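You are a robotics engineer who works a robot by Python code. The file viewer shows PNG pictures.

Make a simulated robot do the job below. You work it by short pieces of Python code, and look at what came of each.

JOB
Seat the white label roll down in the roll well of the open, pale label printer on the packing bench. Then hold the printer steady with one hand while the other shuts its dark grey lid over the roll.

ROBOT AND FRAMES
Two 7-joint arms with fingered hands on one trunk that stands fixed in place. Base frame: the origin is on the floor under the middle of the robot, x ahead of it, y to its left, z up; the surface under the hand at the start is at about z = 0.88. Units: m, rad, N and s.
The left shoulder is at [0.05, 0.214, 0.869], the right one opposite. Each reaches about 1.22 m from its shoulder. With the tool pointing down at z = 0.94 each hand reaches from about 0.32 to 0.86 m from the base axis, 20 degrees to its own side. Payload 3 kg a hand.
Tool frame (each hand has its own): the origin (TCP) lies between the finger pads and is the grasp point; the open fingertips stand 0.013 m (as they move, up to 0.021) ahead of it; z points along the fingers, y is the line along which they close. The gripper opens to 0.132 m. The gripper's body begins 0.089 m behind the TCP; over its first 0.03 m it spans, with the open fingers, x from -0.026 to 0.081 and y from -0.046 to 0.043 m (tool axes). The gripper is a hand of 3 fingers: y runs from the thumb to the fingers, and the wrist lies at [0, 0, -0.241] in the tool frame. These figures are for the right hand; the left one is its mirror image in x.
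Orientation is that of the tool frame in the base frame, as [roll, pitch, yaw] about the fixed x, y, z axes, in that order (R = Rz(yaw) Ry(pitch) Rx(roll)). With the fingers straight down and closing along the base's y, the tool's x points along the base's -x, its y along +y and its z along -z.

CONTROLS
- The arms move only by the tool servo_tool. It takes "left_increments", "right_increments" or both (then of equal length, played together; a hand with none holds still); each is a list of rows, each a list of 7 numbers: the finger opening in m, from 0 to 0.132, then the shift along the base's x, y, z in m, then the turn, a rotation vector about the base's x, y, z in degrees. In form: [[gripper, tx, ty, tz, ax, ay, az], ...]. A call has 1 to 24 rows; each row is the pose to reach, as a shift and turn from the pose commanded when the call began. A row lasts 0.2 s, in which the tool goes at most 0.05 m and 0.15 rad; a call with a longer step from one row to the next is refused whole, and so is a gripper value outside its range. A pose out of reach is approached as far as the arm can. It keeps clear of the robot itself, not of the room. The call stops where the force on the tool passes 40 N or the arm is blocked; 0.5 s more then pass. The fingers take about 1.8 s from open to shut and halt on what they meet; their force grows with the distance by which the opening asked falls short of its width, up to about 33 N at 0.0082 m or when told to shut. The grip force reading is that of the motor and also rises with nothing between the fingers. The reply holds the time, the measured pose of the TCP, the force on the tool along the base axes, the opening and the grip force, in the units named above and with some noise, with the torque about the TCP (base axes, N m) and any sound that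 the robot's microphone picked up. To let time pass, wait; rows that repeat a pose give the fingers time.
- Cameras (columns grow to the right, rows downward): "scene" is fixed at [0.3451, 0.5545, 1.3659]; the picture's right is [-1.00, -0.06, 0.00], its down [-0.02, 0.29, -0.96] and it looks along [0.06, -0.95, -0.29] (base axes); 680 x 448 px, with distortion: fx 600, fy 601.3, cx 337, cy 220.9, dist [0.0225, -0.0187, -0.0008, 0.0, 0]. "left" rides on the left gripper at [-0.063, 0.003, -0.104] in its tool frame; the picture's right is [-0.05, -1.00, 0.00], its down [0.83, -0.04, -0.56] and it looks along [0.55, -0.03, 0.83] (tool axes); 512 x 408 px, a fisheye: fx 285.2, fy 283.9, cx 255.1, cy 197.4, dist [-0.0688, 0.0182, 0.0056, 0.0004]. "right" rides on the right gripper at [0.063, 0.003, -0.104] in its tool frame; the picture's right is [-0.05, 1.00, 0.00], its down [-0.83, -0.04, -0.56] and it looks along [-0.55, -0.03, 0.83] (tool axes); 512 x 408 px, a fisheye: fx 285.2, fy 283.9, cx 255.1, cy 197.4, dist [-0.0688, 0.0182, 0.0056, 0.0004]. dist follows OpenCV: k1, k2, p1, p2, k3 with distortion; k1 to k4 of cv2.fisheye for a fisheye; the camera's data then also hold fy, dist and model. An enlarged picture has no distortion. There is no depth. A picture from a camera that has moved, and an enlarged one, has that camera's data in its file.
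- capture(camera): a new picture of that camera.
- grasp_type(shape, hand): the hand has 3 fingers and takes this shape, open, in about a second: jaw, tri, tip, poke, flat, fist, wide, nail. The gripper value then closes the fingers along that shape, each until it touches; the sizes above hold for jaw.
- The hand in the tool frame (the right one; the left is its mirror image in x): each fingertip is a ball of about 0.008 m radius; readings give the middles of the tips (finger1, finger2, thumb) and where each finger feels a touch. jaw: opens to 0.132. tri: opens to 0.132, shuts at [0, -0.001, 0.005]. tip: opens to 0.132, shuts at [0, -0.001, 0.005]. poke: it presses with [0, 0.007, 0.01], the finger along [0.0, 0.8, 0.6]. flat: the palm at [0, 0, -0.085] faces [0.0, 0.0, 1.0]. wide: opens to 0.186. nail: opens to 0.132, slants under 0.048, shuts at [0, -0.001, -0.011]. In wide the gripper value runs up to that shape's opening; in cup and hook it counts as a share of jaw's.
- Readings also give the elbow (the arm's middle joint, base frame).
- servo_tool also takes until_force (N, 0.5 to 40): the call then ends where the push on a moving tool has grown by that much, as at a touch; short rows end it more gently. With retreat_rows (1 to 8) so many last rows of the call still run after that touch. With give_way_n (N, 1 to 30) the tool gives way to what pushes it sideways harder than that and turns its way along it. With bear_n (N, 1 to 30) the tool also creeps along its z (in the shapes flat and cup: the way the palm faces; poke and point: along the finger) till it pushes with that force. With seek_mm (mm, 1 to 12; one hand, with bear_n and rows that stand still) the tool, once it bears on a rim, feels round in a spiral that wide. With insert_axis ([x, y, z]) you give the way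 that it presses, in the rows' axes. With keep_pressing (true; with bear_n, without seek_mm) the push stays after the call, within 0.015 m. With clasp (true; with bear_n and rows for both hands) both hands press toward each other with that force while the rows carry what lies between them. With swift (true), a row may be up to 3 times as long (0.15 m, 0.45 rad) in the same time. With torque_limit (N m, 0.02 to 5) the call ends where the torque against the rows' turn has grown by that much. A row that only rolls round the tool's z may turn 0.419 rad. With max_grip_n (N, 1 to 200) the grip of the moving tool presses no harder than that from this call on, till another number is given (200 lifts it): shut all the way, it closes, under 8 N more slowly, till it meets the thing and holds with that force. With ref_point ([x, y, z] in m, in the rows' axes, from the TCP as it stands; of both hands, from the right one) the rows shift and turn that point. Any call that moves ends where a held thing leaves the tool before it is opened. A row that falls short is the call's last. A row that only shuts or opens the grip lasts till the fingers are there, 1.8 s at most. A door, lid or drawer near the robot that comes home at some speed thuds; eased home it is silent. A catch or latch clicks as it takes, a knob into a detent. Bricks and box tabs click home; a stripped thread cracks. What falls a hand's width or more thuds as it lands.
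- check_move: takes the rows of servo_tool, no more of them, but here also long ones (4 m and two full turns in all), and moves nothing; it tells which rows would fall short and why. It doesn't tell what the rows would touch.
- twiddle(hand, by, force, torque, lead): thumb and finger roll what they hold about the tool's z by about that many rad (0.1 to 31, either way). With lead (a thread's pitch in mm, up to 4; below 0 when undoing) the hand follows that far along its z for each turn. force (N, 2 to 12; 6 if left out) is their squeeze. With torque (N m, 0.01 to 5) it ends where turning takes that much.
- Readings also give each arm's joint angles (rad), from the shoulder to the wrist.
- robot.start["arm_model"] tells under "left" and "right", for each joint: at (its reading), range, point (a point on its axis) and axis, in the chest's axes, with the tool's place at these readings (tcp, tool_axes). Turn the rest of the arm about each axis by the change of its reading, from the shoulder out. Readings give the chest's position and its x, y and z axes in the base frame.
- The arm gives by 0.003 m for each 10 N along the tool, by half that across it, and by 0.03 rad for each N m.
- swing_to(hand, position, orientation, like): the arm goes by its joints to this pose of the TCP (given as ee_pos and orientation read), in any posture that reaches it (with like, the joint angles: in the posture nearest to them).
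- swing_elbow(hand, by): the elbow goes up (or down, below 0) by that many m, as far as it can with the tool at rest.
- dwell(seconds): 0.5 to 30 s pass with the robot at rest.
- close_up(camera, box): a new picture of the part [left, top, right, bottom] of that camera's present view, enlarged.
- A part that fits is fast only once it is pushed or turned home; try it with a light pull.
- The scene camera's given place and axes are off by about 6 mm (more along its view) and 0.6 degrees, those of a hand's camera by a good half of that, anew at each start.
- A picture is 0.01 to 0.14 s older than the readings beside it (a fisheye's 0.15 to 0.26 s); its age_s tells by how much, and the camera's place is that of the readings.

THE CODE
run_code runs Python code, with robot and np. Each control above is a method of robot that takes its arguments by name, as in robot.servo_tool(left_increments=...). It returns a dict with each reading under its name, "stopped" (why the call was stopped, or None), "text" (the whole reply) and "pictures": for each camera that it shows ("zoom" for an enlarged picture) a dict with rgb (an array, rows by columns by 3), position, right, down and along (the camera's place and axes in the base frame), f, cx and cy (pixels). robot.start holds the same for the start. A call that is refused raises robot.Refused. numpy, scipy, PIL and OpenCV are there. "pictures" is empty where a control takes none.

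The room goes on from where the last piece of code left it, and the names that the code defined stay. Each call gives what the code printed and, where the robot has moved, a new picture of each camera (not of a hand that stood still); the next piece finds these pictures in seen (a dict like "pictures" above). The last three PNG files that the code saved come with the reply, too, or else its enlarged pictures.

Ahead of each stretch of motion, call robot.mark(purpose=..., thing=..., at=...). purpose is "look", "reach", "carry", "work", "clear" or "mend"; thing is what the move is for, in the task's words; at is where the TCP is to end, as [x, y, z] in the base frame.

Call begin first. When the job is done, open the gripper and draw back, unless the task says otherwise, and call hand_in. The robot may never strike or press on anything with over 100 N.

Request:
begin()

```text
The code runs in /workdir/runs/start0.
time_s: 0.0
left_ee_pos: [0.4361, -0.0093, 1.1609]
left_orientation: [3.141, 0.001, 2.707]
left_contact_force: [0.9, 0.0, 0.2]
left_ft_torque: [-0.03, -0.01, 0.0]
left_gripper_width: 0.1316
left_grasp_force: 0.1
left_shape: jaw
left_fingertips: [[-0.011, 0.0746, 0.0052], [0.0122, 0.074, 0.0052], [0.0001, -0.0746, 0.0038]]
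left_joint angles: [-0.463, 0.044, -0.038, 0.332, 0.077, 0.562, 1.618]
left_elbow: [0.2164, 0.1093, 1.4804]
right_ee_pos: [0.3516, -0.4007, 1.23]
right_orientation: [-3.141, 0.0, 2.708]
right_contact_force: [0.9, 0.2, 0.2]
right_ft_torque: [0.02, 0.0, 0.0]
right_gripper_width: 0.1322
right_grasp_force: 0.0
right_shape: jaw
right_fingertips: [[0.0124, 0.0743, 0.005], [-0.0118, 0.0735, 0.0048], [0.0, -0.0753, 0.0038]]
right_joint angles: [0.66, -0.023, -0.052, 0.33, 0.112, 0.628, -1.768]
right_elbow: [0.1505, -0.2551, 1.5116]
chest position: [-0.0008, -0.0003, 0.9544]
chest axes: [[1.0, 0.0, 0.0], [0.0, 1.0, 0.0], [0.0, 0.0, 1.0]]
at 0 s; pictures: scene, right, left
```

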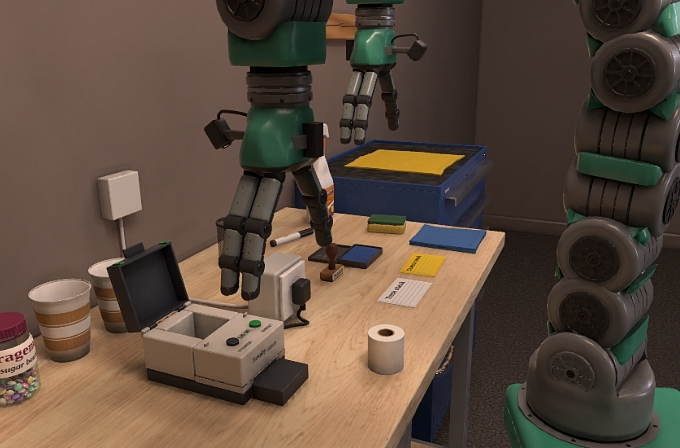

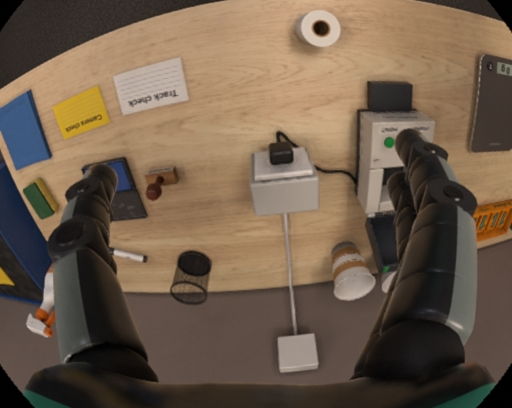

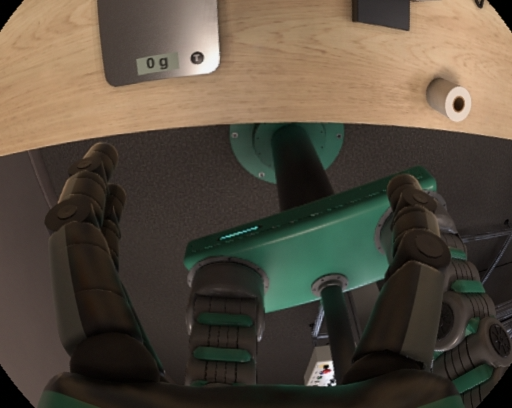

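```python
import cv2
from PIL import Image
print(robot.start.keys())
for k,v in robot.start['pictures'].items():
    print(k,{a:(b if a!='rgb' else b.shape) for a,b in v.items()})
print(robot.start['arm_model'])
z=robot.close_up(camera='scene',box=[90,230,330,420])
Image.fromarray(z['pictures']['zoom']['rgb']).save('a.png')
Z1=z['pictures']['zoom']
print({a:(b if a!='rgb' else b.shape) for a,b in Z1.items()})
z=robot.close_up(camera='scene',box=[340,300,440,390])
Z2=z['pictures']['zoom']
Image.fromarray(z['pictures']['zoom']['rgb']).save('b.png')
z=robot.close_up(camera='right',box=[280,0,480,300])
Z3=z['pictures']['zoom']
Image.fromarray(z['pictures']['zoom']['rgb']).save('c.png')
```

```text
dict_keys(['stopped', 'text', 'time_s', 'left_ee_pos', 'left_orientation', 'left_contact_force', 'left_ft_torque', 'left_gripper_width', 'left_grasp_force', 'left_shape', 'left_fingertips', 'left_joint angles', 'left_elbow', 'right_ee_pos', 'right_orientation', 'right_contact_force', 'right_ft_torque', 'right_gripper_width', 'right_grasp_force', 'right_shape', 'right_fingertips', 'right_joint angles', 'right_elbow', 'chest position', 'chest axes', 'pictures', 'arm_model'])
scene {'position': array([0.3451, 0.5545, 1.3659]), 'right': array([-0.9983, -0.0576,  0.    ]), 'down': array([-0.0169,  0.2934, -0.9558]), 'along': array([ 0.055 , -0.9543, -0.2939]), 'f': 600.0, 'cx': 337.0, 'cy': 220.9, 'fy': 601.3, 'dist': array([ 0.0225, -0.0187, -0.0008,  0.    ,  0.    ]), 'model': 'radial', 'age_s': 0.108, 'rgb': (448, 680, 3)}
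right {'position': array([ 0.2972, -0.3713,  1.3344]), 'right': array([ 4.661e-01,  8.848e-01, -2.000e-04]), 'down': array([ 0.7357, -0.3874,  0.5556]), 'along': array([ 0.4915, -0.2591, -0.8315]), 'f': 285.2, 'cx': 255.1, 'cy': 197.4, 'fy': 283.9, 'dist': array([-0.0688,  0.0182,  0.0056,  0.0004]), 'model': 'fisheye', 'age_s': 0.218, 'rgb': (408, 512, 3)}
left {'position': array([ 0.494 , -0.0321,  1.2636]), 'right': array([-0.3739, -0.9275, -0.0015]), 'down': array([-0.7726,  0.3105,  0.5537]), 'along': array([-0.5131,  0.2082, -0.8327]), 'f': 285.2, 'cx': 255.1, 'cy': 197.4, 'fy': 283.9, 'dist': array([-0.0688,  0.0182,  0.0056,  0.0004]), 'model': 'fisheye', 'age_s': 0.216, 'rgb': (408, 512, 3)}
{'left': {'at': [-0.46286, 0.04398, -0.03822, 0.33074, 0.07627, 0.56182, 1.61844], 'range': [[-2.46091, 2.46091], [-0.41888, 0.64577], [-0.62832, 0.62832], [-0.29671, 0.64577], [-2.86234, 2.86234], [-0.68068, 0.68068], [-3.00197, 3.00197]], 'point': [[0.05, 0.2137, -0.085], [0.0589, 0.2093, 0.1512], [0.0755, 0.1978, 0.3013], [0.2156, 0.1067, 0.5293], [0.2823, 0.0718, 0.538], [0.4362, -0.0087, 0.4486], [0.4363, -0.0087, 0.3886]], 'axis': [[0.0, 0.0, 1.0], [1.3398, 2.6842, 0.0], [-1.7739, 0.8854, 0.2634], [1.8171, 3.5506, 0.3025], [-0.8803, 0.4603, -0.1145], [1.3901, 2.6585, -0.0002], [-0.0001, 0.0001, 1.0]], 'slides': [False, False, False, False, False, False, False], 'tcp': [0.4363, -0.0087, 0.2073], 'tool_axes': [[-0.9072, 0.4206, -0.0002], [0.4206, 0.9072, -0.0001], [0.0001, -0.0001, -1.0]]}, 'right': {'at': [0.65904, -0.02217, -0.05306, 0.33022, 0.11153, 0.62849, -1.76802], 'range': [[-2.46091, 2.46091], [-0.41888, 0.64577], [-0.62832, 0.62832], [-0.29671, 0.64577], [-2.86234, 2.86234], [-0.68068, 0.68068], [-3.00197, 3.00197]], 'point': [[0.05, -0.2138, -0.085], [0.046,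 -0.2107, 0.1514], [0.0406, -0.2014, 0.3025], [0.1498, -0.2526, 0.5582], [0.208, -0.2951, 0.5817], [0.3523, -0.4007, 0.5172], [0.3523, -0.4007, 0.4572]], 'axis': [[0.0, 0.0, -1.0], [1.8369, 2.3719, 0.0], [1.5778, -1.2219, 0.1324], [2.4575, 3.1275, -0.4233], [0.7676, -0.5613, 0.3094], [1.7708, 2.4216, -0.0002], [-0.0001, 0.0, -1.0]], 'slides': [False, False, False, False, False, False, False], 'tcp': [0.3523, -0.4007, 0.2759], 'tool_axes': [[-0.9072, 0.4206, 0.0001], [0.4206, 0.9072, 0.0], [-0.0001, 0.0, -1.0]]}}
{'position': array([0.3451, 0.5545, 1.3659]), 'right': array([-0.9983, -0.0576,  0.    ]), 'down': array([-0.0169,  0.2934, -0.9558]), 'along': array([ 0.055 , -0.9543, -0.2939]), 'f': 1423.2, 'cx': 640.1, 'cy': -21.7, 'age_s': 0.108, 'rgb': (449, 680, 3)}
at 0 s; pictures: a.png, b.png, c.png
```

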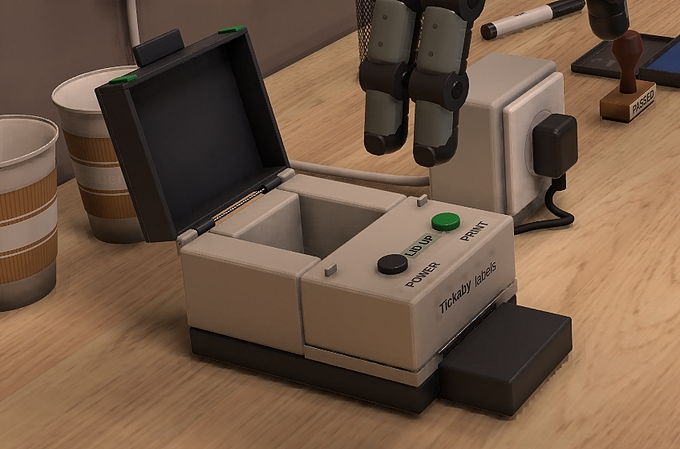

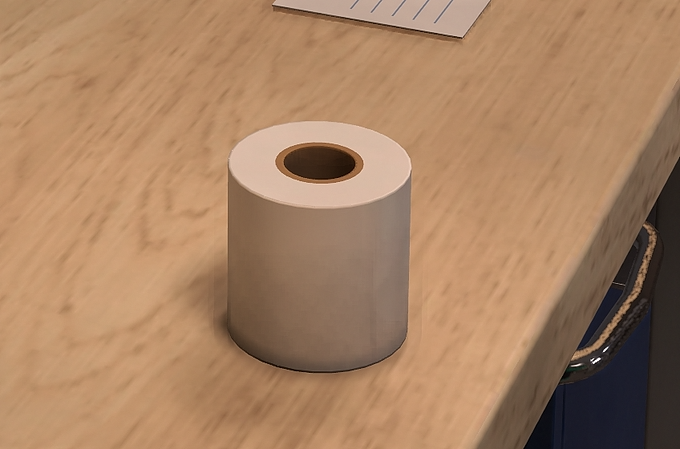

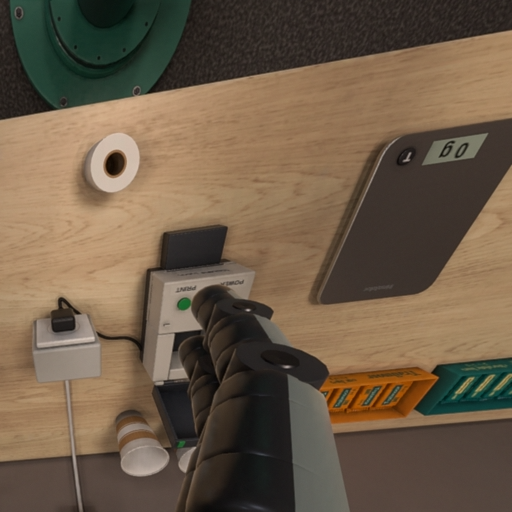

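```python
from scipy.spatial.transform import Rotation as Rot
def ray(P,u,v):
    fy=P.get('fy',P['f'])
    if 'dist' in P and P.get('model') in('fisheye','radial'):
        K=np.array([[P['f'],0,P['cx']],[0,fy,P['cy']],[0,0,1.]])
        p=np.array([[[u,v]]],float)
        if P['model']=='fisheye': q=cv2.fisheye.undistortPoints(p,K,np.array(P['dist'],float))
        else: q=cv2.undistortPoints(p,K,np.array(P['dist'],float))
        x,y=q[0,0]
    else:
        x=(u-P['cx'])/P['f']; y=(v-P['cy'])/fy
    d=x*np.array(P['right'])+y*np.array(P['down'])+np.array(P['along'])
    return np.array(P['position']),d/np.linalg.norm(d)
def onz(P,u,v,z):
    o,d=ray(P,u,v); return o+d*(z-o[2])/d[2]
def tri(*obs):
    A=np.zeros((3,3));b=np.zeros(3);rs=[]
    for P,u,v in obs:
        o,d=ray(P,u,v);M=np.eye(3)-np.outer(d,d);A+=M;b+=M@o;rs.append((o,M))
    x=np.linalg.solve(A,b)
    return x,[round(float(np.linalg.norm(M@(x-o))),4) for o,M in rs]
def proj(P,X):
    X=np.atleast_2d(np.array(X,float))-np.array(P['position'])
    c=np.stack([X@np.array(P['right']),X@np.array(P['down']),X@np.array(P['along'])],1)
    fy=P.get('fy',P['f'])
    K=np.array([[P['f'],0,P['cx']],[0,fy,P['cy']],[0,0,1.]])
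    if P.get('model')=='fisheye':
        return cv2.fisheye.projectPoints(c[None],np.zeros(3),np.zeros(3),K,np.array(P['dist'],float))[0][0]
    if P.get('model')=='radial':
        return cv2.projectPoints(c,np.zeros(3),np.zeros(3),K,np.array(P['dist'],float))[0][:,0]
    return np.stack([P['f']*c[:,0]/c[:,2]+P['cx'],fy*c[:,1]/c[:,2]+P['cy']],1)
np.set_printoptions(precision=4,suppress=True)
S0=robot.start['pictures']
print({a:(b if a!='rgb' else b.shape) for a,b in Z3.items()})
print('roll top',tri((Z2,320,163),(Z3,115,163),(S0['left'],459,103)))
print('roll top',tri((Z2,320,163),(Z3,115,163)))
print('green',tri((Z1,445,220),(Z3,184,303)))
def zoom(cam,box,name):
    z=robot.close_up(camera=cam,box=box)['pictures']['zoom']
    Image.fromarray(z['rgb']).save(name); return z
Z4=zoom('right',[345,70,445,270],'a.png')
Z5=zoom('left',[330,0,500,140],'b.png')
Z6=zoom('scene',[135,285,255,365],'c.png')
```

```text
{'position': array([ 0.2972, -0.3713,  1.3344]), 'right': array([ 0.4661,  0.8848, -0.0002]), 'down': array([ 0.7357, -0.3874,  0.5556]), 'along': array([ 0.4915, -0.2591, -0.8315]), 'f': 279.0, 'cx': 36.8, 'cy': 363.9, 'age_s': 0.218, 'rgb': (512, 512, 3)}
roll top (array([ 0.3253, -0.2858,  0.9285]), [0.0078, 0.0035, 0.0063])
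roll top (array([ 0.3226, -0.2831,  0.9298]), [0.005, 0.005])
green (array([ 0.5202, -0.2557,  0.9563]), [0.0051, 0.0051])
at 0 s; pictures: a.png, b.png, c.png
```

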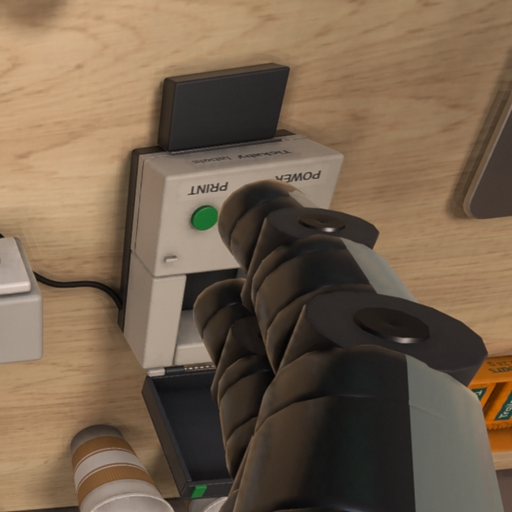

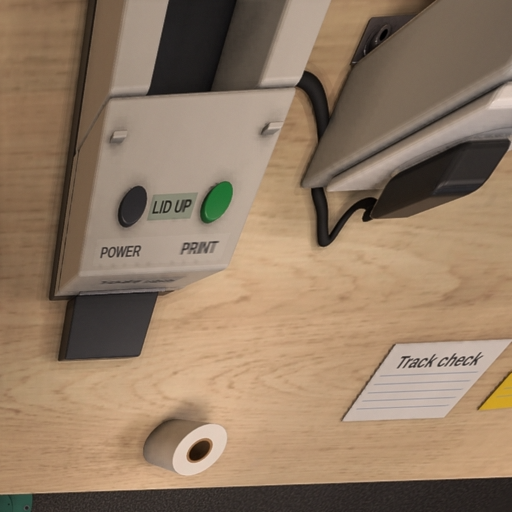

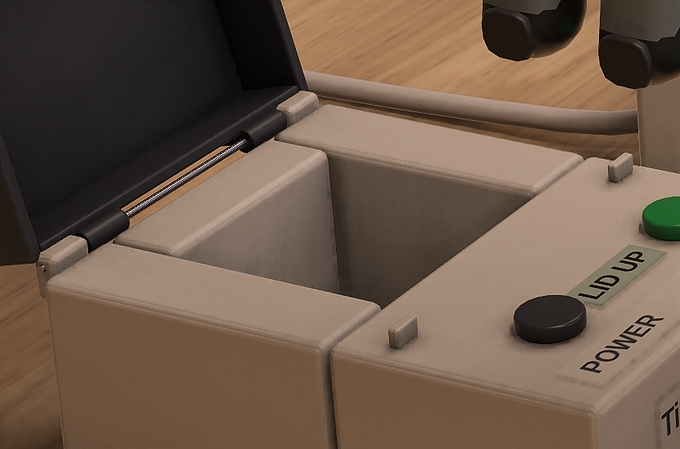

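```python
for z in (Z4,Z5,Z6): print({a:(b if a!='rgb' else b.shape) for a,b in z.items()})
print('green',tri((Z1,445,220),(Z4,204,217),(Z5,217,202)))
print('green',tri((Z4,204,217),(Z5,217,202)))
print('black',tri((Z1,392,262),(Z5,133,206)))
print('roll',tri((Z3,115,163),(Z5,200,450)))
Z7=zoom('left',[420,65,480,135],'a.png')
Z8=zoom('right',[290,2,348,55],'b.png')
Z9=zoom('scene',[95,232,215,345],'c.png')
```

```text
{'position': array([ 0.2972, -0.3713,  1.3344]), 'right': array([ 0.4661,  0.8848, -0.0002]), 'down': array([ 0.7357, -0.3874,  0.5556]), 'along': array([ 0.4915, -0.2591, -0.8315]), 'f': 544.2, 'cx': -82.6, 'cy': 334.9, 'age_s': 0.218, 'rgb': (512, 512, 3)}
{'position': array([ 0.494 , -0.0321,  1.2636]), 'right': array([-0.3739, -0.9275, -0.0015]), 'down': array([-0.7726,  0.3105,  0.5537]), 'along': array([-0.5131,  0.2082, -0.8327]), 'f': 264.9, 'cx': -56.3, 'cy': 567.9, 'age_s': 0.216, 'rgb': (512, 512, 3)}
{'position': array([0.3451, 0.5545, 1.3659]), 'right': array([-0.9983, -0.0576,  0.    ]), 'down': array([-0.0169,  0.2934, -0.9558]), 'along': array([ 0.055 , -0.9543, -0.2939]), 'f': 3375.7, 'cx': 1137.4, 'cy': -359.3, 'age_s': 0.108, 'rgb': (449, 680, 3)}
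green (array([ 0.5227, -0.257 ,  0.956 ]), [0.0072, 0.0036, 0.0038])
green (array([ 0.5258, -0.2566,  0.9584]), [0.0004, 0.0004])
black (array([ 0.5438, -0.2068,  0.9492]), [0.0047, 0.0047])
roll (array([ 0.3292, -0.2849,  0.9321]), [0.0021, 0.0021])
at 0 s; pictures: a.png, b.png, c.png
```

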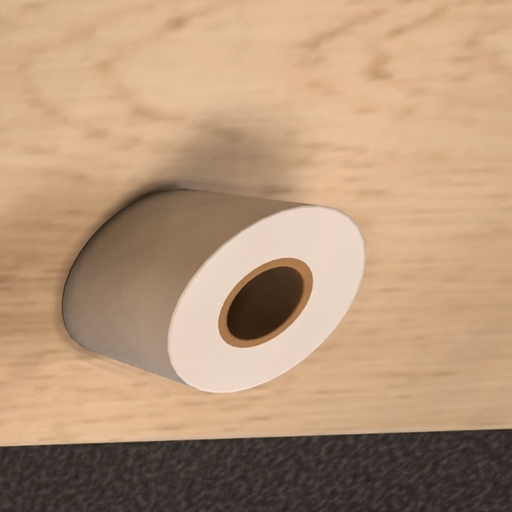

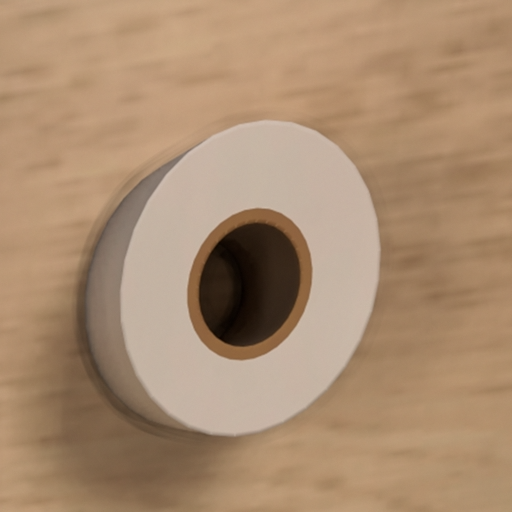

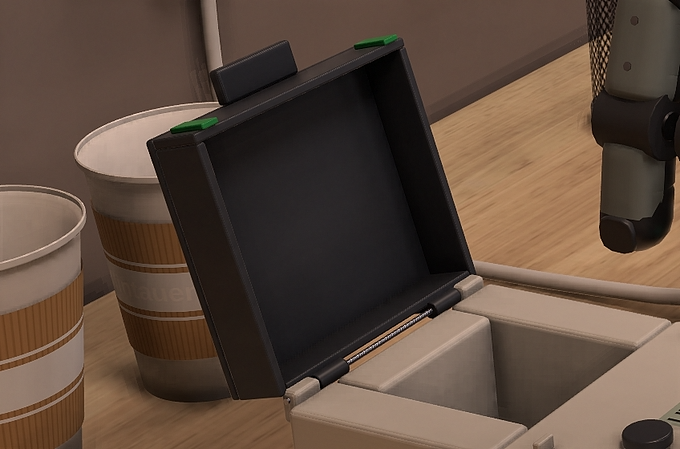

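```python
c,e=tri((Z8,250,284),(Z7,266,302));print('roll top',c,e)
for P,pts in ((Z8,[(265,121),(380,255),(232,435),(121,300),(160,180),(340,155),(345,370)]),(Z7,[(310,206),(365,255),(222,392),(168,340)]),(Z2,[(229,163),(411,168),(320,121),(320,208)])):
    q=np.array([onz(P,u,v,0.932) for u,v in pts]); 
    A=np.c_[2*q[:,:2],np.ones(len(q))]; s=np.linalg.lstsq(A,(q[:,:2]**2).sum(1),rcond=None)[0]
    print(s[:2],2*np.sqrt(s[2]+s[0]**2+s[1]**2))
# height in the scene
ct=onz(Z2,320,163,0.932); print(ct)
nb=onz(Z2,320,208,0.932)
for h in (0.045,0.05,0.055,0.06): print(h,proj(Z2,nb-[0,0,h]))
# printer top
for zt in (0.95,):
  print('scene')
  for n,(u,v) in dict(well_bl=(168,256),well_br=(328,152),well_fr=(535,195),well_fl=(381,305),side_fl=(330,350),side_bl=(47,283),side_br=(322,105),side_fr=(583,158),pan_fl=(594,412)).items():
    print(n,onz(Z6,u,v,zt))
  print('left')
  for n,(u,v) in dict(well_fl=(147,94),well_fr=(262,87),side_fl=(108,97),side_fr=(297,86),pan_fl=(74,271),pan_fr=(226,267)).items():
    print(n,onz(Z5,u,v,zt))
  print('right')
  for n,(u,v) in dict(well_fr=(187,274),well_br=(176,350),side_fr=(153,278),side_br=(143,366),pan_fr=(163,173),pan_fl=(343,155)).items():
    print(n,onz(Z4,u,v,zt))
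print(tri((Z4,163,173),(Z5,226,267)),tri((Z4,343,155),(Z5,74,271)),tri((Z4,153,278),(Z5,297,86)),tri((Z4,187,274),(Z5,262,87)))
print('tray',tri((Z4,175,82),(Z5,142,356)),tri((Z4,290,66),(Z5,67,358)))
```

```text
roll top [ 0.3294 -0.2849  0.9319] [0.0016, 0.0016]
[ 0.3283 -0.2844] 0.056579041019508725
[ 0.3306 -0.2851] 0.055555403736102564
[ 0.3179 -0.2778] 0.0560747499390689
[ 0.3178 -0.2779  0.932 ]
0.045 [[316.5421 341.6808]]
0.05 [[316.1505 356.3096]]
0.055 [[315.7602 370.8911]]
0.06 [[315.3712 385.4256]]
scene
well_bl [ 0.6459 -0.2311  0.95  ]
well_br [ 0.6218 -0.295   0.95  ]
well_fr [ 0.5576 -0.2719  0.95  ]
well_fl [ 0.5827 -0.208   0.95  ]
side_fl [ 0.5891 -0.1843  0.95  ]
side_bl [ 0.6723 -0.2147  0.95  ]
side_br [ 0.6324 -0.3255  0.95  ]
side_fr [ 0.5494 -0.2954  0.95  ]
pan_fl [ 0.5171 -0.1583  0.95  ]
left
well_fl [ 0.5941 -0.2141  0.95  ]
well_fr [ 0.569  -0.2827  0.95  ]
side_fl [ 0.6024 -0.1906  0.95  ]
side_fr [ 0.561  -0.3034  0.95  ]
pan_fl [ 0.5304 -0.1607  0.95  ]
pan_fr [ 0.4867 -0.2749  0.95  ]
right
well_fr [ 0.5725 -0.2756  0.95  ]
well_br [ 0.6426 -0.3004  0.95  ]
side_fr [ 0.5635 -0.3002  0.95  ]
side_br [ 0.6465 -0.3302  0.95  ]
pan_fr [ 0.4834 -0.2728  0.95  ]
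pan_fl [ 0.5292 -0.1589  0.95  ]
(array([ 0.4852, -0.2735,  0.9503]), [0.0018, 0.0018]) (array([ 0.5295, -0.1597,  0.951 ]), [0.0009, 0.0009]) (array([ 0.5607, -0.3008,  0.9534]), [0.0004, 0.0004]) (array([ 0.5675, -0.2773,  0.9569]), [0.0001, 0.0001])
tray (array([ 0.444 , -0.2378,  0.905 ]), [0.001, 0.001]) (array([ 0.4717, -0.1634,  0.9059]), [0.0014, 0.0014])
at 0 s; pictures: none, as the robot has not moved
```

```python
Z10=zoom('left',[380,0,450,40],'a.png')
print({a:(b if a!='rgb' else b.shape) for a,b in Z10.items()})
Z11=zoom('right',[360,150,420,220],'b.png')
print({a:(b if a!='rgb' else b.shape) for a,b in Z11.items()})
Image.fromarray(cv2.resize(S0['left']['rgb'],None,fx=2,fy=2,interpolation=cv2.INTER_CUBIC)).save('c.png')
top=onz(Z5,262,87,0.951); top2=onz(Z5,287,0,0.951);print(top,top2)
for z in (0.88,0.89,0.895,0.9,0.905,0.91,0.92):
    a=onz(Z5,211,90,z); d=(top2-top)[:2]; d/=np.linalg.norm(d)
    print(z,a,np.cross(d,(a-top)[:2]))
```

```text
{'position': array([ 0.494 , -0.0321,  1.2636]), 'right': array([-0.3739, -0.9275, -0.0015]), 'down': array([-0.7726,  0.3105,  0.5537]), 'along': array([-0.5131,  0.2082, -0.8327]), 'f': 866.8, 'cx': -479.7, 'cy': 1063.9, 'age_s': 0.216, 'rgb': (512, 512, 3)}
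{'position': array([ 0.2972, -0.3713,  1.3344]), 'right': array([ 0.4661,  0.8848, -0.0002]), 'down': array([ 0.7357, -0.3874,  0.5556]), 'along': array([ 0.4915, -0.2591, -0.8315]), 'f': 1760.5, 'cx': -685.9, 'cy': 347.3, 'age_s': 0.218, 'rgb': (512, 512, 3)}
[ 0.5688 -0.2819  0.951 ] [ 0.5958 -0.2887  0.951 ]
0.88 [ 0.5994 -0.3016  0.88  ] -0.011658036688201968
0.89 [ 0.5966 -0.2946  0.89  ] -0.005517022688756154
0.895 [ 0.5952 -0.2911  0.895 ] -0.002446515689033299
0.9 [ 0.5939 -0.2875  0.9   ] 0.0006239913106896346
0.905 [ 0.5925 -0.284   0.905 ] 0.0036944983104125148
0.91 [ 0.5911 -0.2805  0.91  ] 0.006765005310135448
0.92 [ 0.5884 -0.2735  0.92  ] 0.012906019309581181
at 0 s; pictures: a.png, b.png, c.png
```

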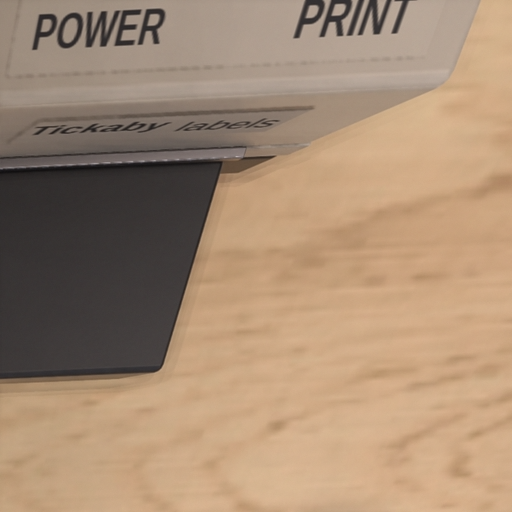

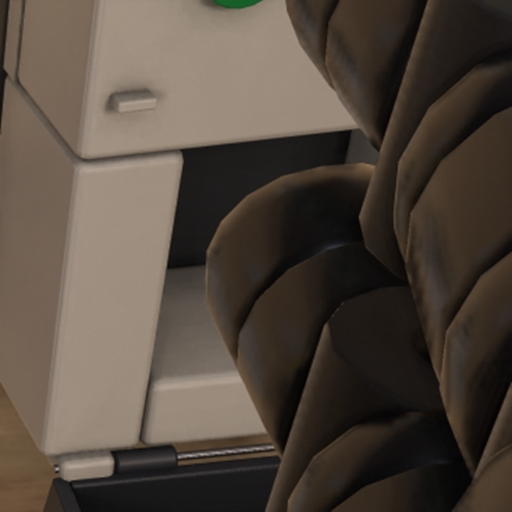

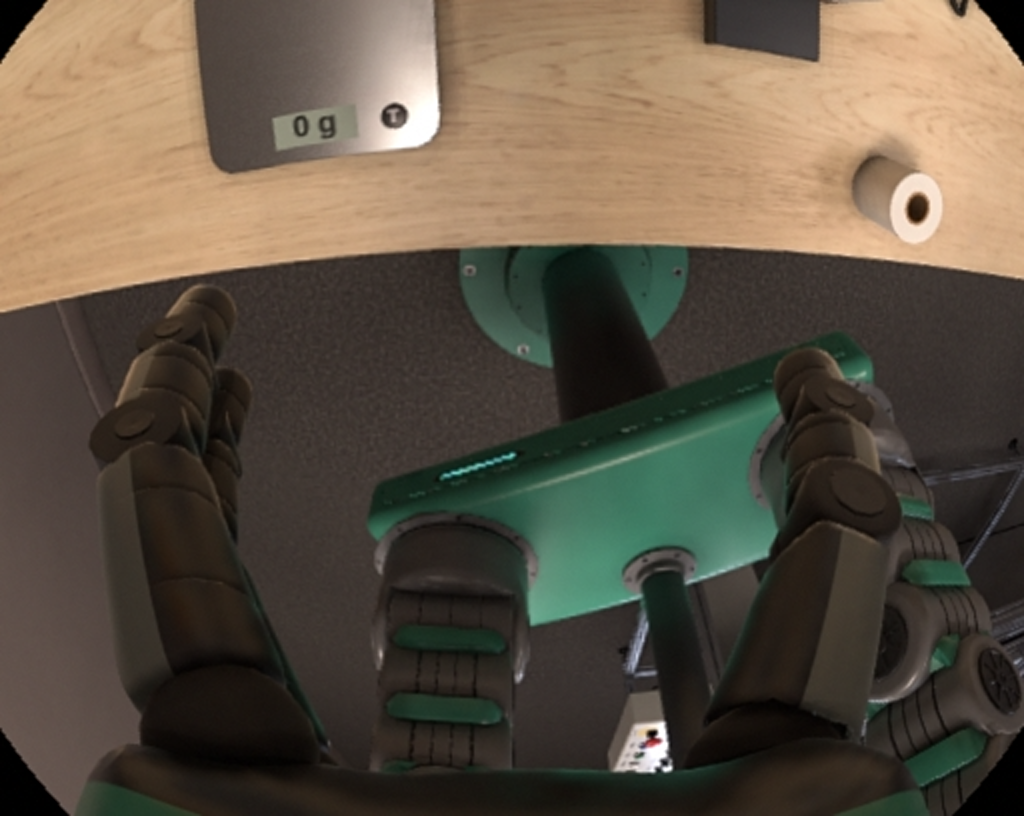

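```python
ang=np.radians(-20.3)
U=np.array([np.cos(ang),np.sin(ang),0]);V=np.array([-np.sin(ang),np.cos(ang),0]);W=np.array([0,0,1.])
off=np.array([0.0115,-0.007,0])   # scene -> hand cameras
WC=np.array([0.6138,-0.2578,0.951])
def pf(X): X=np.array(X)-WC; return np.array([X@U,X@V,X[2]+WC[2]])
def bf(u,v,z): return np.array([WC[0],WC[1],0])+u*U+v*V+z*W
def onplane(P,u,v,p0,n,o_=0):
    o,d=ray(P,u,v); o=o+o_; return o+d*((p0-o)@n)/(d@n)
for n,(u,v) in dict(well_bl=(168,256),well_br=(328,152),well_fr=(535,195),well_fl=(381,305),side_fl=(330,350),side_bl=(47,283),side_br=(322,105),side_fr=(583,158),pan_fl=(594,412)).items():
    print(n,pf(onz(Z6,u,v,0.95)+off))
L=bf(0,0.061,0);Rr=bf(0,-0.061,0)
for n,(u,v) in dict(top_out=(148,143),top_in=(198,140),bot_out=(234,398),bot_in=(283,397),pin=(288,400)).items():
    print('lid left',n,pf(onplane(Z9,u,v,L,V,off)))
print('lid right top_in',pf(onplane(Z9,403,40,Rr,V,off)),pf(onplane(Z9,474,272,Rr,V,off)))
for n,(u,v) in dict(a=(212,72),b=(224,104),c=(222,70)).items(): print('tab',pf(onplane(Z9,u,v,bf(0,0.02,0),V,off)))
print('catch',pf(onz(Z6,403,321,0.956)+off),pf(onz(Z6,621,157,0.956)+off))
print('buttons',pf(onz(Z1,445,220,0.956)+off),pf(onz(Z1,392,262,0.956)+off))
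for n,(u,v) in dict(a=(192,352),b=(420,414),c=(513,415),d=(420,386),e=(415,302),f=(306,345)).items(): print('left side',n,pf(onplane(Z1,u,v,L,V,off)))
sc=S0['scene'];rr=S0['right']
print('cup1 rim',[ (lambda t:(pf(t[0]),t[1]))(tri((sc,108,267),(rr,354,285)))])
print('cup2 base',pf(onz(sc,67,353,0.878)+off),'cup1 base',pf(onz(sc,117,326,0.878)+off))
print('socket',[pf(onz(rr,u,v,z)) for u,v,z in ((318,180,0.97),(318,208,0.97),(254,213,0.97))],pf(onz(sc,283,327,0.878)+off))
print('wall',onz(rr,200,293,0.878),onz(rr,320,284,0.878))
# finger geometry
def toolR(o): return Rot.from_euler('xyz',o).as_matrix()
Rr0=toolR(robot.start['right_orientation']);p0=np.array(robot.start['right_ee_pos'])
for n,(u,v,x) in dict(tip=(100,178,0.0),j2=(67,235,0.011),j1=(90,365,0.011),in1=(110,255,0),in2=(143,355,0),in3=(112,200,0)).items():
    print(n,Rr0.T@(onplane(rr,u,v,p0+Rr0[:,0]*x,Rr0[:,0])-p0))
zoom('scene',[190,60,360,310],'a.png');
```

```text
well_bl [0.0341 0.0336 0.95  ]
well_br [ 0.0336 -0.0347  0.95  ]
well_fr [-0.0346 -0.0353  0.95  ]
well_fl [-0.0332  0.0334  0.95  ]
side_fl [-0.0355  0.0578  0.95  ]
side_bl [0.0531 0.0582 0.95  ]
side_br [ 0.0541 -0.0596  0.95  ]
side_fr [-0.0341 -0.0601  0.95  ]
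pan_fl [-0.112   0.0572  0.95  ]
lid left top_out [0.1038 0.061  1.0479]
lid left top_in [0.08   0.061  1.0528]
lid left bot_out [0.0768 0.061  0.9516]
lid left bot_in [0.0534 0.061  0.9569]
lid left pin [0.0512 0.061  0.9562]
lid right top_in [ 0.0869 -0.061   1.0508] [ 0.0607 -0.061   0.9539]
tab [0.11   0.02   1.0606]
tab [0.1059 0.02   1.0484]
tab [0.105  0.02   1.0621]
catch [-0.0502  0.0472  0.956 ] [-0.0504 -0.0544  0.956 ]
buttons [-0.0819 -0.0306  0.956 ] [-0.0815  0.0293  0.956 ]
left side a [0.0498 0.061  0.8805]
left side b [-0.1167  0.061   0.8808]
left side c [-0.1785  0.061   0.8969]
left side d [-0.1177  0.061   0.8998]
left side e [-0.1173  0.061   0.9542]
left side f [-0.0388  0.061   0.9072]
cup1 rim [(array([ 0.2248, -0.0693,  0.9809]), [0.0004, 0.0004])]
cup2 base [0.2236 0.0479 0.878 ] cup1 base [ 0.2179 -0.057   0.878 ]
socket [array([-0.0352, -0.15  ,  0.97  ]), array([ 0.0175, -0.1504,  0.97  ]), array([ 0.0135, -0.2537,  0.97  ])] [-0.0519 -0.1699  0.878 ]
wall [ 0.7734 -0.7902  0.878 ] [ 0.8876 -0.4909  0.878 ]
tip [-0.     -0.0831  0.0134]
j2 [ 0.011  -0.0624 -0.0465]
j1 [ 0.011  -0.0332 -0.0887]
in1 [ 0.     -0.0494 -0.0439]
in2 [ 0.     -0.0267 -0.0792]
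in3 [ 0.     -0.0641 -0.0091]
at 0 s; pictures: a.png
```

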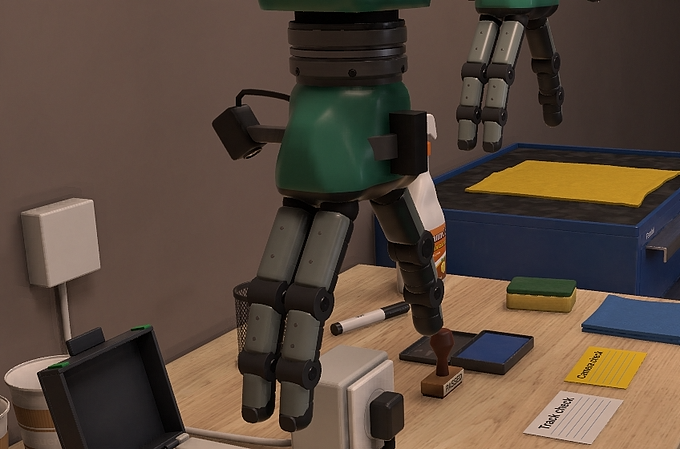

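```python
last=dict(robot.start)
def pose(h): return np.array(last[h+'_ee_pos']),toolR(last[h+'_orientation'])
def Rdown(phi=0):
    p=np.radians(phi); z=U*np.sin(p)-W*np.cos(p); y=V; return np.c_[np.cross(y,z),y,z]
def row(h,g,p,R):
    p0,R0=pose(h); return [float(g)]+list(map(float,np.array(p)-p0))+list(map(float,np.degrees(Rot.from_matrix(R@R0.T).as_rotvec())))
r=robot.check_move(right_increments=[row('right',0.085,[0.329,-0.285,1.0],Rdown()),row('right',0.085,[0.329,-0.285,0.935],Rdown()),row('right',0.085,[0.33,-0.285,1.04],Rdown()),row('right',0.06,bf(0,0,1.04),Rdown()),row('right',0.06,bf(0,0,0.97),Rdown()),row('right',0.06,bf(0,0,1.1),Rdown()),row('right',0.0,bf(0.135,0,1.1),Rdown()),row('right',0.0,bf(0.135,0,1.04),Rdown()),row('right',0.0,bf(-0.025,0,0.99),Rdown())])
print(r['text'])
for phi in (40,50,60,70):
    R=Rdown(phi);p=bf(-0.10,0,0.935)
    r=robot.check_move(left_increments=[row('left',0.13,p-0.08*R[:,2],R),row('left',0.13,p,R)],right_increments=[row('right',0.0,bf(0.135,0,1.04),Rdown()),row('right',0.0,bf(-0.025,0,0.99),Rdown())])
    print(phi,r['text'])
```

```text
right hand would fall short: row 7 (row 7: joint 6 at its end (1 is at the shoulder); short by 0.01 m and 0.0 rad; another posture of the arm reaches the last pose)
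right fingertips at the last pose, as now bent (base frame): [[0.606, -0.176, 0.985], [0.628, -0.184, 0.985], [0.565, -0.319, 0.986]]
40 every row is in reach
left fingertips at the last pose, as now bent (base frame): [[0.557, -0.157, 0.939], [0.54, -0.151, 0.924], [0.497, -0.294, 0.932]]
right fingertips at the last pose, as now bent (base frame): [[0.606, -0.176, 0.985], [0.628, -0.184, 0.985], [0.565, -0.319, 0.986]]
50 left hand would fall short: row 1, 2 (row 1: the arm would meet the robot's body; short by 0.017 m and 0.052 rad; another posture of the arm reaches the last pose)
left fingertips at the last pose, as now bent (base frame): [[0.557, -0.157, 0.941], [0.542, -0.152, 0.923], [0.497, -0.294, 0.933]]
right fingertips at the last pose, as now bent (base frame): [[0.606, -0.176, 0.985], [0.628, -0.184, 0.985], [0.565, -0.319, 0.986]]
60 left hand would fall short: row 1, 2 (row 1: the arm would meet the robot's body; short by 0.056 m and 0.227 rad; another posture of the arm reaches the last pose)
left fingertips at the last pose, as now bent (base frame): [[0.556, -0.157, 0.943], [0.544, -0.153, 0.922], [0.497, -0.294, 0.933]]
right fingertips at the last pose, as now bent (base frame): [[0.606, -0.176, 0.985], [0.628, -0.184, 0.985], [0.565, -0.319, 0.986]]
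70 left hand would fall short: row 1, 2 (row 1: joint 4 at its end (1 is at the shoulder); short by 0.058 m and 0.279 rad; another posture of the arm reaches the last pose)
left fingertips at the last pose, as now bent (base frame): [[0.554, -0.156, 0.945], [0.546, -0.153, 0.922], [0.498, -0.294, 0.934]]
right fingertips at the last pose, as now bent (base frame): [[0.606, -0.176, 0.985], [0.628, -0.184, 0.985], [0.565, -0.319, 0.986]]
at 0 s; pictures: scene
```

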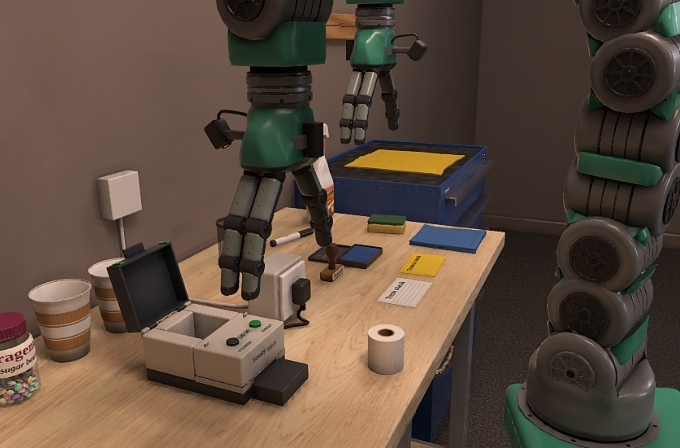

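```python
from scipy.spatial.transform import Slerp
from scipy.interpolate import PchipInterpolator
def path(h,wps,n,g0=None,ease=True):
    """wps: list of (g,p,R); smooth rows from the present pose"""
    p0,R0=pose(h); g0=min(last[h+'_gripper_width'],wps[0][0] if False else 1) if g0 is None else g0
    P=[p0]+[np.array(w[1],float) for w in wps];Rs=[R0]+[w[2] for w in wps];G=[g0]+[w[0] for w in wps]
    d=[0]
    for i in range(1,len(P)):
        d.append(d[-1]+max(np.linalg.norm(P[i]-P[i-1]),Rot.from_matrix(Rs[i]@Rs[i-1].T).magnitude()/3,1e-4))
    d=np.array(d)/d[-1]
    t=np.arange(1,n+1)/n
    if ease:
        tt=np.linspace(0,1,401);vel=np.minimum(1,np.minimum(tt,1-tt)/0.22+0.12);cs=np.r_[0,np.cumsum((vel[1:]+vel[:-1])/2)];t=np.interp(t,tt,cs/cs[-1])
    t=np.clip(t,0,1)
    fp=PchipInterpolator(d,np.array(P));sl=Slerp(d,Rot.from_matrix(np.array(Rs)))
    rows=[row(h,np.interp(s,d,G),fp(s),sl(s).as_matrix()) for s in t]
    a=np.array([[0]*7]+rows);st=np.linalg.norm(np.diff(a[:,1:4],axis=0),axis=1).max()
    rv=Rot.from_rotvec(np.radians(a[:,4:]));sr=(rv[1:]*rv[:-1].inv()).magnitude().max()
    print('max step',round(st,4),round(sr,3))
    return rows
def go(**k):
    r=robot.servo_tool(**k); last.update({a:b for a,b in r.items() if a!='pictures'}); print(r['text']); return r
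RC=np.array([0.329,-0.2848,0.932])
tgt=RC+[0,0,0.065]
rows=path('right',[(0.09,RC+[0.002,-0.012,0.13],Rdown()),(0.085,tgt,Rdown())],10,g0=0.13)
robot.mark(purpose='reach',thing='white label roll',at=list(map(float,RC)))
r=go(right_increments=rows)
```

```text
max step 0.0333 0.013
time_s: 2.5
left_ee_pos: [0.4361, -0.0093, 1.161]
left_orientation: [3.141, 0.001, 2.707]
left_contact_force: [0.1, 0.7, 0.1]
left_ft_torque: [-0.02, -0.01, 0.0]
left_gripper_width: 0.1316
left_grasp_force: 0.1
left_shape: jaw
left_fingertips: [[-0.011, 0.0746, 0.0052], [0.0122, 0.074, 0.0052], [0.0001, -0.0746, 0.0038]]
left_joint angles: [-0.463, 0.044, -0.038, 0.332, 0.077, 0.562, 1.618]
left_elbow: [0.2164, 0.1093, 1.4804]
right_ee_pos: [0.3293, -0.2842, 0.9974]
right_orientation: [3.141, -0.002, 2.789]
right_contact_force: [0.1, -1.1, 0.3]
right_ft_torque: [0.03, 0.04, 0.02]
right_gripper_width: 0.0837
right_grasp_force: 0.1
right_shape: jaw
right_fingertips: [[0.0128, 0.0494, 0.0051], [-0.0122, 0.0487, 0.0047], [-0.0003, -0.0505, 0.0048]]
right_joint angles: [0.274, -0.077, -0.136, 0.586, 0.307, 0.351, -1.712]
right_elbow: [0.1574, -0.1905, 1.4392]
right joints allow a turn about the tool's z of: [5.236, -2.269]
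chest position: [-0.0008, -0.0003, 0.9544]
chest axes: [[1.0, 0.0, 0.0], [0.0, 1.0, 0.0], [0.0, 0.0, 1.0]]
at 2 s; pictures: scene, right
```

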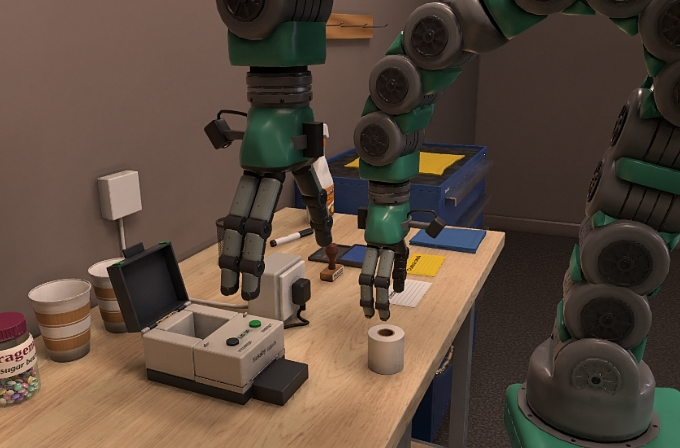

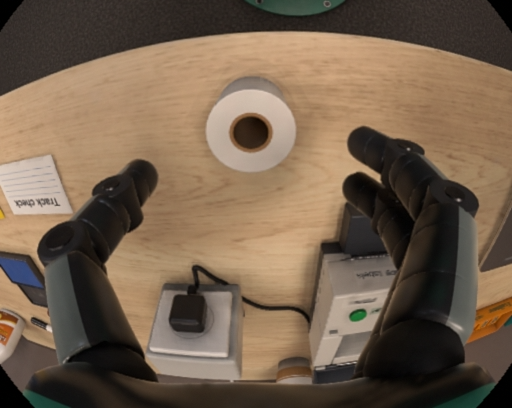

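```python
A1=seen['right'];As=seen['scene']
Z12=zoom('right',[195,65,310,180],'a.png')
Z13=zoom('scene',[335,240,445,385],'b.png')
def fit_top(P,seed,thr=14):
    im=P['rgb'].astype(np.float32); g=cv2.GaussianBlur(im,(0,0),1.0)
    # cardboard core ring: brownish
    return g
def core_center(P,roi=None):
    im=cv2.GaussianBlur(P['rgb'],(0,0),1).astype(float)
    return im
im=Z12['rgb'];print(im[200,150],im[300,256],im[50,256],im[20,20],im[400,256])
print({a:(b if a!='rgb' else b.shape) for a,b in Z12.items()})
```

```text
[195 175 160] [38 23 11] [196 159 124] [179 143 110] [121  85  53]
{'position': array([ 0.272 , -0.2592,  1.1018]), 'right': array([ 0.3935,  0.9193, -0.0025]), 'down': array([ 0.7664, -0.3266,  0.5533]), 'along': array([ 0.5078, -0.2196, -0.833 ]), 'f': 1109.1, 'cx': 267.6, 'cy': 579.7, 'age_s': 0.21, 'rgb': (512, 512, 3)}
at 2 s; pictures: a.png, b.png
```

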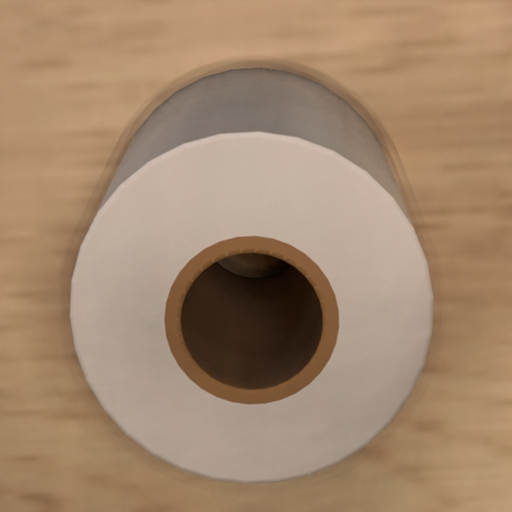

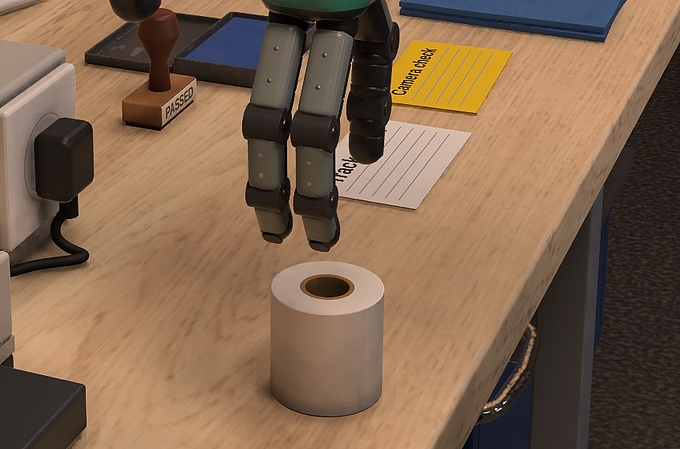

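```python
def circ(P,pts,z):
    q=np.array([onz(P,u,v,z) for u,v in pts]); A=np.c_[2*q[:,:2],np.ones(len(q))]; s=np.linalg.lstsq(A,(q[:,:2]**2).sum(1),rcond=None)[0]
    return s[:2],round(2*np.sqrt(s[2]+s[0]**2+s[1]**2),4)
def white_edge(P,cu,cv_):
    im=cv2.GaussianBlur(P['rgb'],(0,0),1).astype(float)
    m=((im[...,2]/im[...,0]>0.76)&(im[...,0]>165)).astype(np.uint8)
    m=cv2.morphologyEx(m,cv2.MORPH_OPEN,np.ones((5,5)))
    cs,_=cv2.findContours(m,cv2.RETR_EXTERNAL,cv2.CHAIN_APPROX_NONE);c=max(cs,key=cv2.contourArea)[:,0]
    return c[::8].astype(float)
e12=white_edge(Z12,0,0);e8=white_edge(Z8,0,0)
for z in (0.926,0.929,0.932,0.935,0.938):
    print(z,circ(Z12,e12,z),circ(Z8,e8,z),circ(Z2,[(229,163),(411,168),(320,121),(320,208)],z))
# base of the roll
for z in (0.872,0.876,0.88,0.884): print(z,pf(onz(Z12,252,68,z))[0],pf(onz(Z12,252,132,0.932))[0])
# scene camera against the fingertips
p,R=pose('right');tips=np.array(last['right_fingertips'])@R.T+p
print(tips,proj(Z13,tips))
print(tri((A1,357,315),(Z4,204,217)))
```

```text
0.926 (array([ 0.3301, -0.2883]), np.float64(0.0578)) (array([ 0.3284, -0.2831]), np.float64(0.0571)) (array([ 0.3175, -0.2893]), np.float64(0.0569))
0.929 (array([ 0.3291, -0.2878]), np.float64(0.0568)) (array([ 0.3282, -0.2837]), np.float64(0.0567)) (array([ 0.3177, -0.2835]), np.float64(0.0565))
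0.932 (array([ 0.3281, -0.2873]), np.float64(0.0558)) (array([ 0.328 , -0.2844]), np.float64(0.0563)) (array([ 0.3179, -0.2778]), np.float64(0.0561))
0.935 (array([ 0.3271, -0.2868]), np.float64(0.0549)) (array([ 0.3278, -0.285 ]), np.float64(0.0559)) (array([ 0.3181, -0.272 ]), np.float64(0.0557))
0.938 (array([ 0.3261, -0.2863]), np.float64(0.0539)) (array([ 0.3275, -0.2857]), np.float64(0.0554)) (array([ 0.3183, -0.2663]), np.float64(0.0553))
0.872 -0.2846431180053112 -0.2853867168233429
0.876 -0.28526003027568253 -0.2853867168233429
0.88 -0.2858769425460539 -0.2853867168233429
0.884 -0.28649385481642525 -0.2853867168233429
[[ 0.3343 -0.2334  0.9924]
 [ 0.3576 -0.2427  0.9927]
 [ 0.3121 -0.3317  0.9926]] [[296.9036 213.5567]
 [247.0436 203.0241]
 [339.5141 131.0547]]
(array([ 0.5222, -0.2585,  0.9631]), [0.0006, 0.0006])
at 2 s; pictures: none, as the robot has not moved
```

```python
RC=np.array([0.3283,-0.2866,0.932])
G=np.array([RC[0],RC[1],0.9302])-0.0005*V
rows=path('right',[(0.074,G,Rdown())],5,g0=0.085)
rows+= [row('right',0.0,G,Rdown())]
robot.mark(purpose='reach',thing='white label roll',at=list(map(float,G)))
r=go(right_increments=rows,max_grip_n=12)
Z14=zoom('scene',[345,285,430,385],'a.png')
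```

```text
max step 0.0162 0.001
time_s: 5.8
left_ee_pos: [0.4361, -0.0093, 1.1609]
left_orientation: [3.141, 0.001, 2.707]
left_contact_force: [1.0, 0.9, -0.3]
left_ft_torque: [-0.02, -0.01, 0.0]
left_gripper_width: 0.1316
left_grasp_force: 0.1
left_shape: jaw
left_fingertips: [[-0.011, 0.0746, 0.0052], [0.0122, 0.074, 0.0052], [0.0001, -0.0746, 0.0038]]
left_joint angles: [-0.463, 0.044, -0.038, 0.332, 0.077, 0.562, 1.618]
left_elbow: [0.2164, 0.1093, 1.4804]
right_ee_pos: [0.3281, -0.2888, 0.929]
right_orientation: [3.141, -0.002, 2.789]
right_contact_force: [0.8, 0.6, -0.5]
right_ft_torque: [0.0, -0.02, -0.01]
right_gripper_width: 0.0485
right_grasp_force: 12.2
right_shape: jaw
right_fingertips: [[0.0118, 0.0324, 0.0049], [-0.012, 0.0345, 0.0043], [-0.0005, -0.0319, 0.0047]]
right_touch: [[0.009, 0.0271, 0.0055], [-0.0098, 0.0279, 0.0056], [-0.0008, -0.0253, 0.0043]]
right_joint angles: [0.251, -0.045, -0.115, 0.634, 0.326, 0.26, -1.737]
right_elbow: [0.193, -0.2079, 1.4117]
right joints allow a turn about the tool's z of: [5.236, -2.269]
chest position: [-0.0008, -0.0003, 0.9544]
chest axes: [[1.0, 0.0, 0.0], [0.0, 1.0, 0.0], [0.0, 0.0, 1.0]]
at 6 s; pictures: scene, right, a.png
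```

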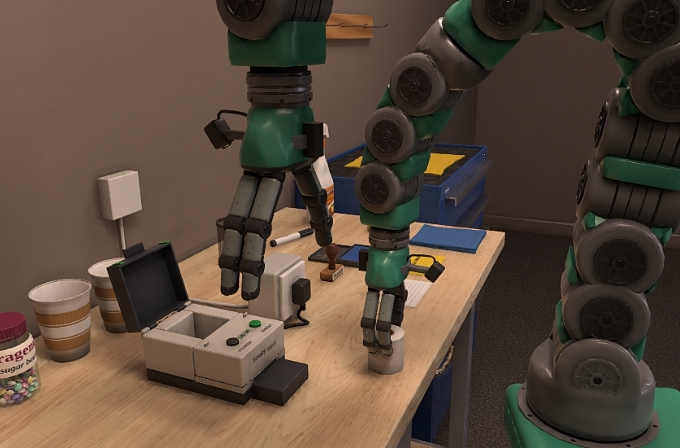

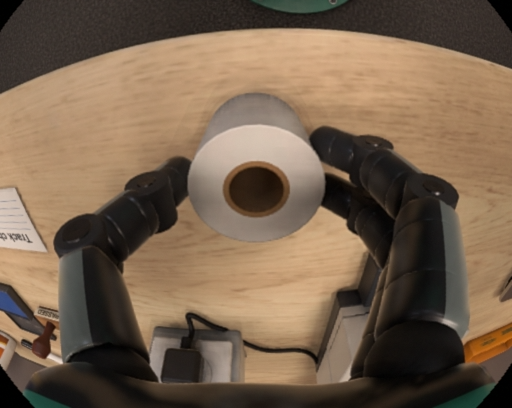

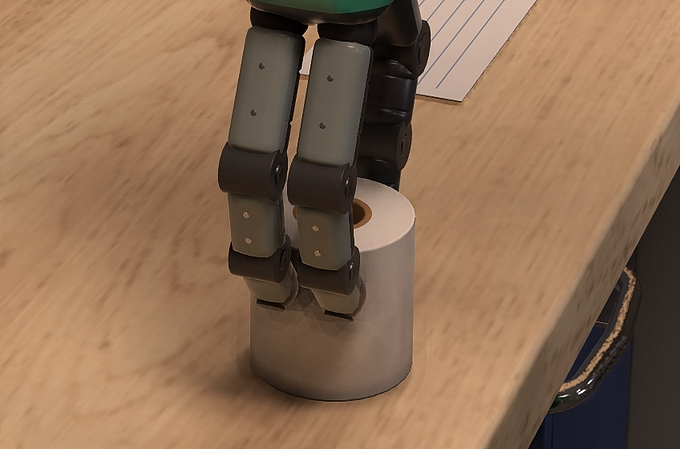

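```python
p,R=pose('right')
T=bf(0,-0.002,1.025)
rows=path('right',[(0,p+[0.006,0.001,0.05],Rdown()),(0,[0.40,-0.281,1.035],Rdown()),(0,[0.53,-0.268,1.045],Rdown()),(0,T+[-0.012,0.001,0.008],Rdown()),(0,T,Rdown())],15,g0=0)
robot.mark(purpose='carry',thing='white label roll',at=list(map(float,bf(0,-0.002,0.966))))
r=go(right_increments=rows)
Z15=zoom('right',[175,60,335,260],'a.png')
Z16=zoom('scene',[120,215,290,375],'b.png')
```

```text
max step 0.0322 0.001
time_s: 9.1
left_ee_pos: [0.4361, -0.0093, 1.161]
left_orientation: [3.141, 0.001, 2.707]
left_contact_force: [0.6, 0.1, -0.4]
left_ft_torque: [-0.02, 0.02, -0.02]
left_gripper_width: 0.1316
left_grasp_force: 0.1
left_shape: jaw
left_fingertips: [[-0.011, 0.0746, 0.0052], [0.0122, 0.074, 0.0052], [0.0001, -0.0746, 0.0038]]
left_joint angles: [-0.463, 0.044, -0.038, 0.332, 0.077, 0.562, 1.618]
left_elbow: [0.2165, 0.1061, 1.484]
right_ee_pos: [0.6127, -0.2587, 1.0246]
right_orientation: [-3.14, 0.001, 2.784]
right_contact_force: [0.2, 0.0, -0.3]
right_ft_torque: [-0.02, 0.0, 0.0]
right_gripper_width: 0.0481
right_grasp_force: 12.1
right_shape: jaw
right_fingertips: [[0.0115, 0.0304, 0.0049], [-0.012, 0.0345, 0.0043], [-0.0005, -0.0319, 0.0047]]
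right_touch: [[0.0092, 0.0269, 0.0058], [-0.0116, 0.0279, 0.0041], [-0.0016, -0.0266, 0.0041]]
right_joint angles: [0.347, 0.145, -0.208, 0.311, 0.379, 0.48, -1.429]
right_elbow: [0.3807, -0.2046, 1.3928]
right joints allow a turn about the tool's z of: [4.538, -1.745]
chest position: [-0.0008, -0.0003, 0.9544]
chest axes: [[1.0, 0.0, 0.0], [0.0, 1.0, 0.0], [0.0, 0.0, 1.0]]
at 9 s; pictures: scene, right, a.png, b.png
```

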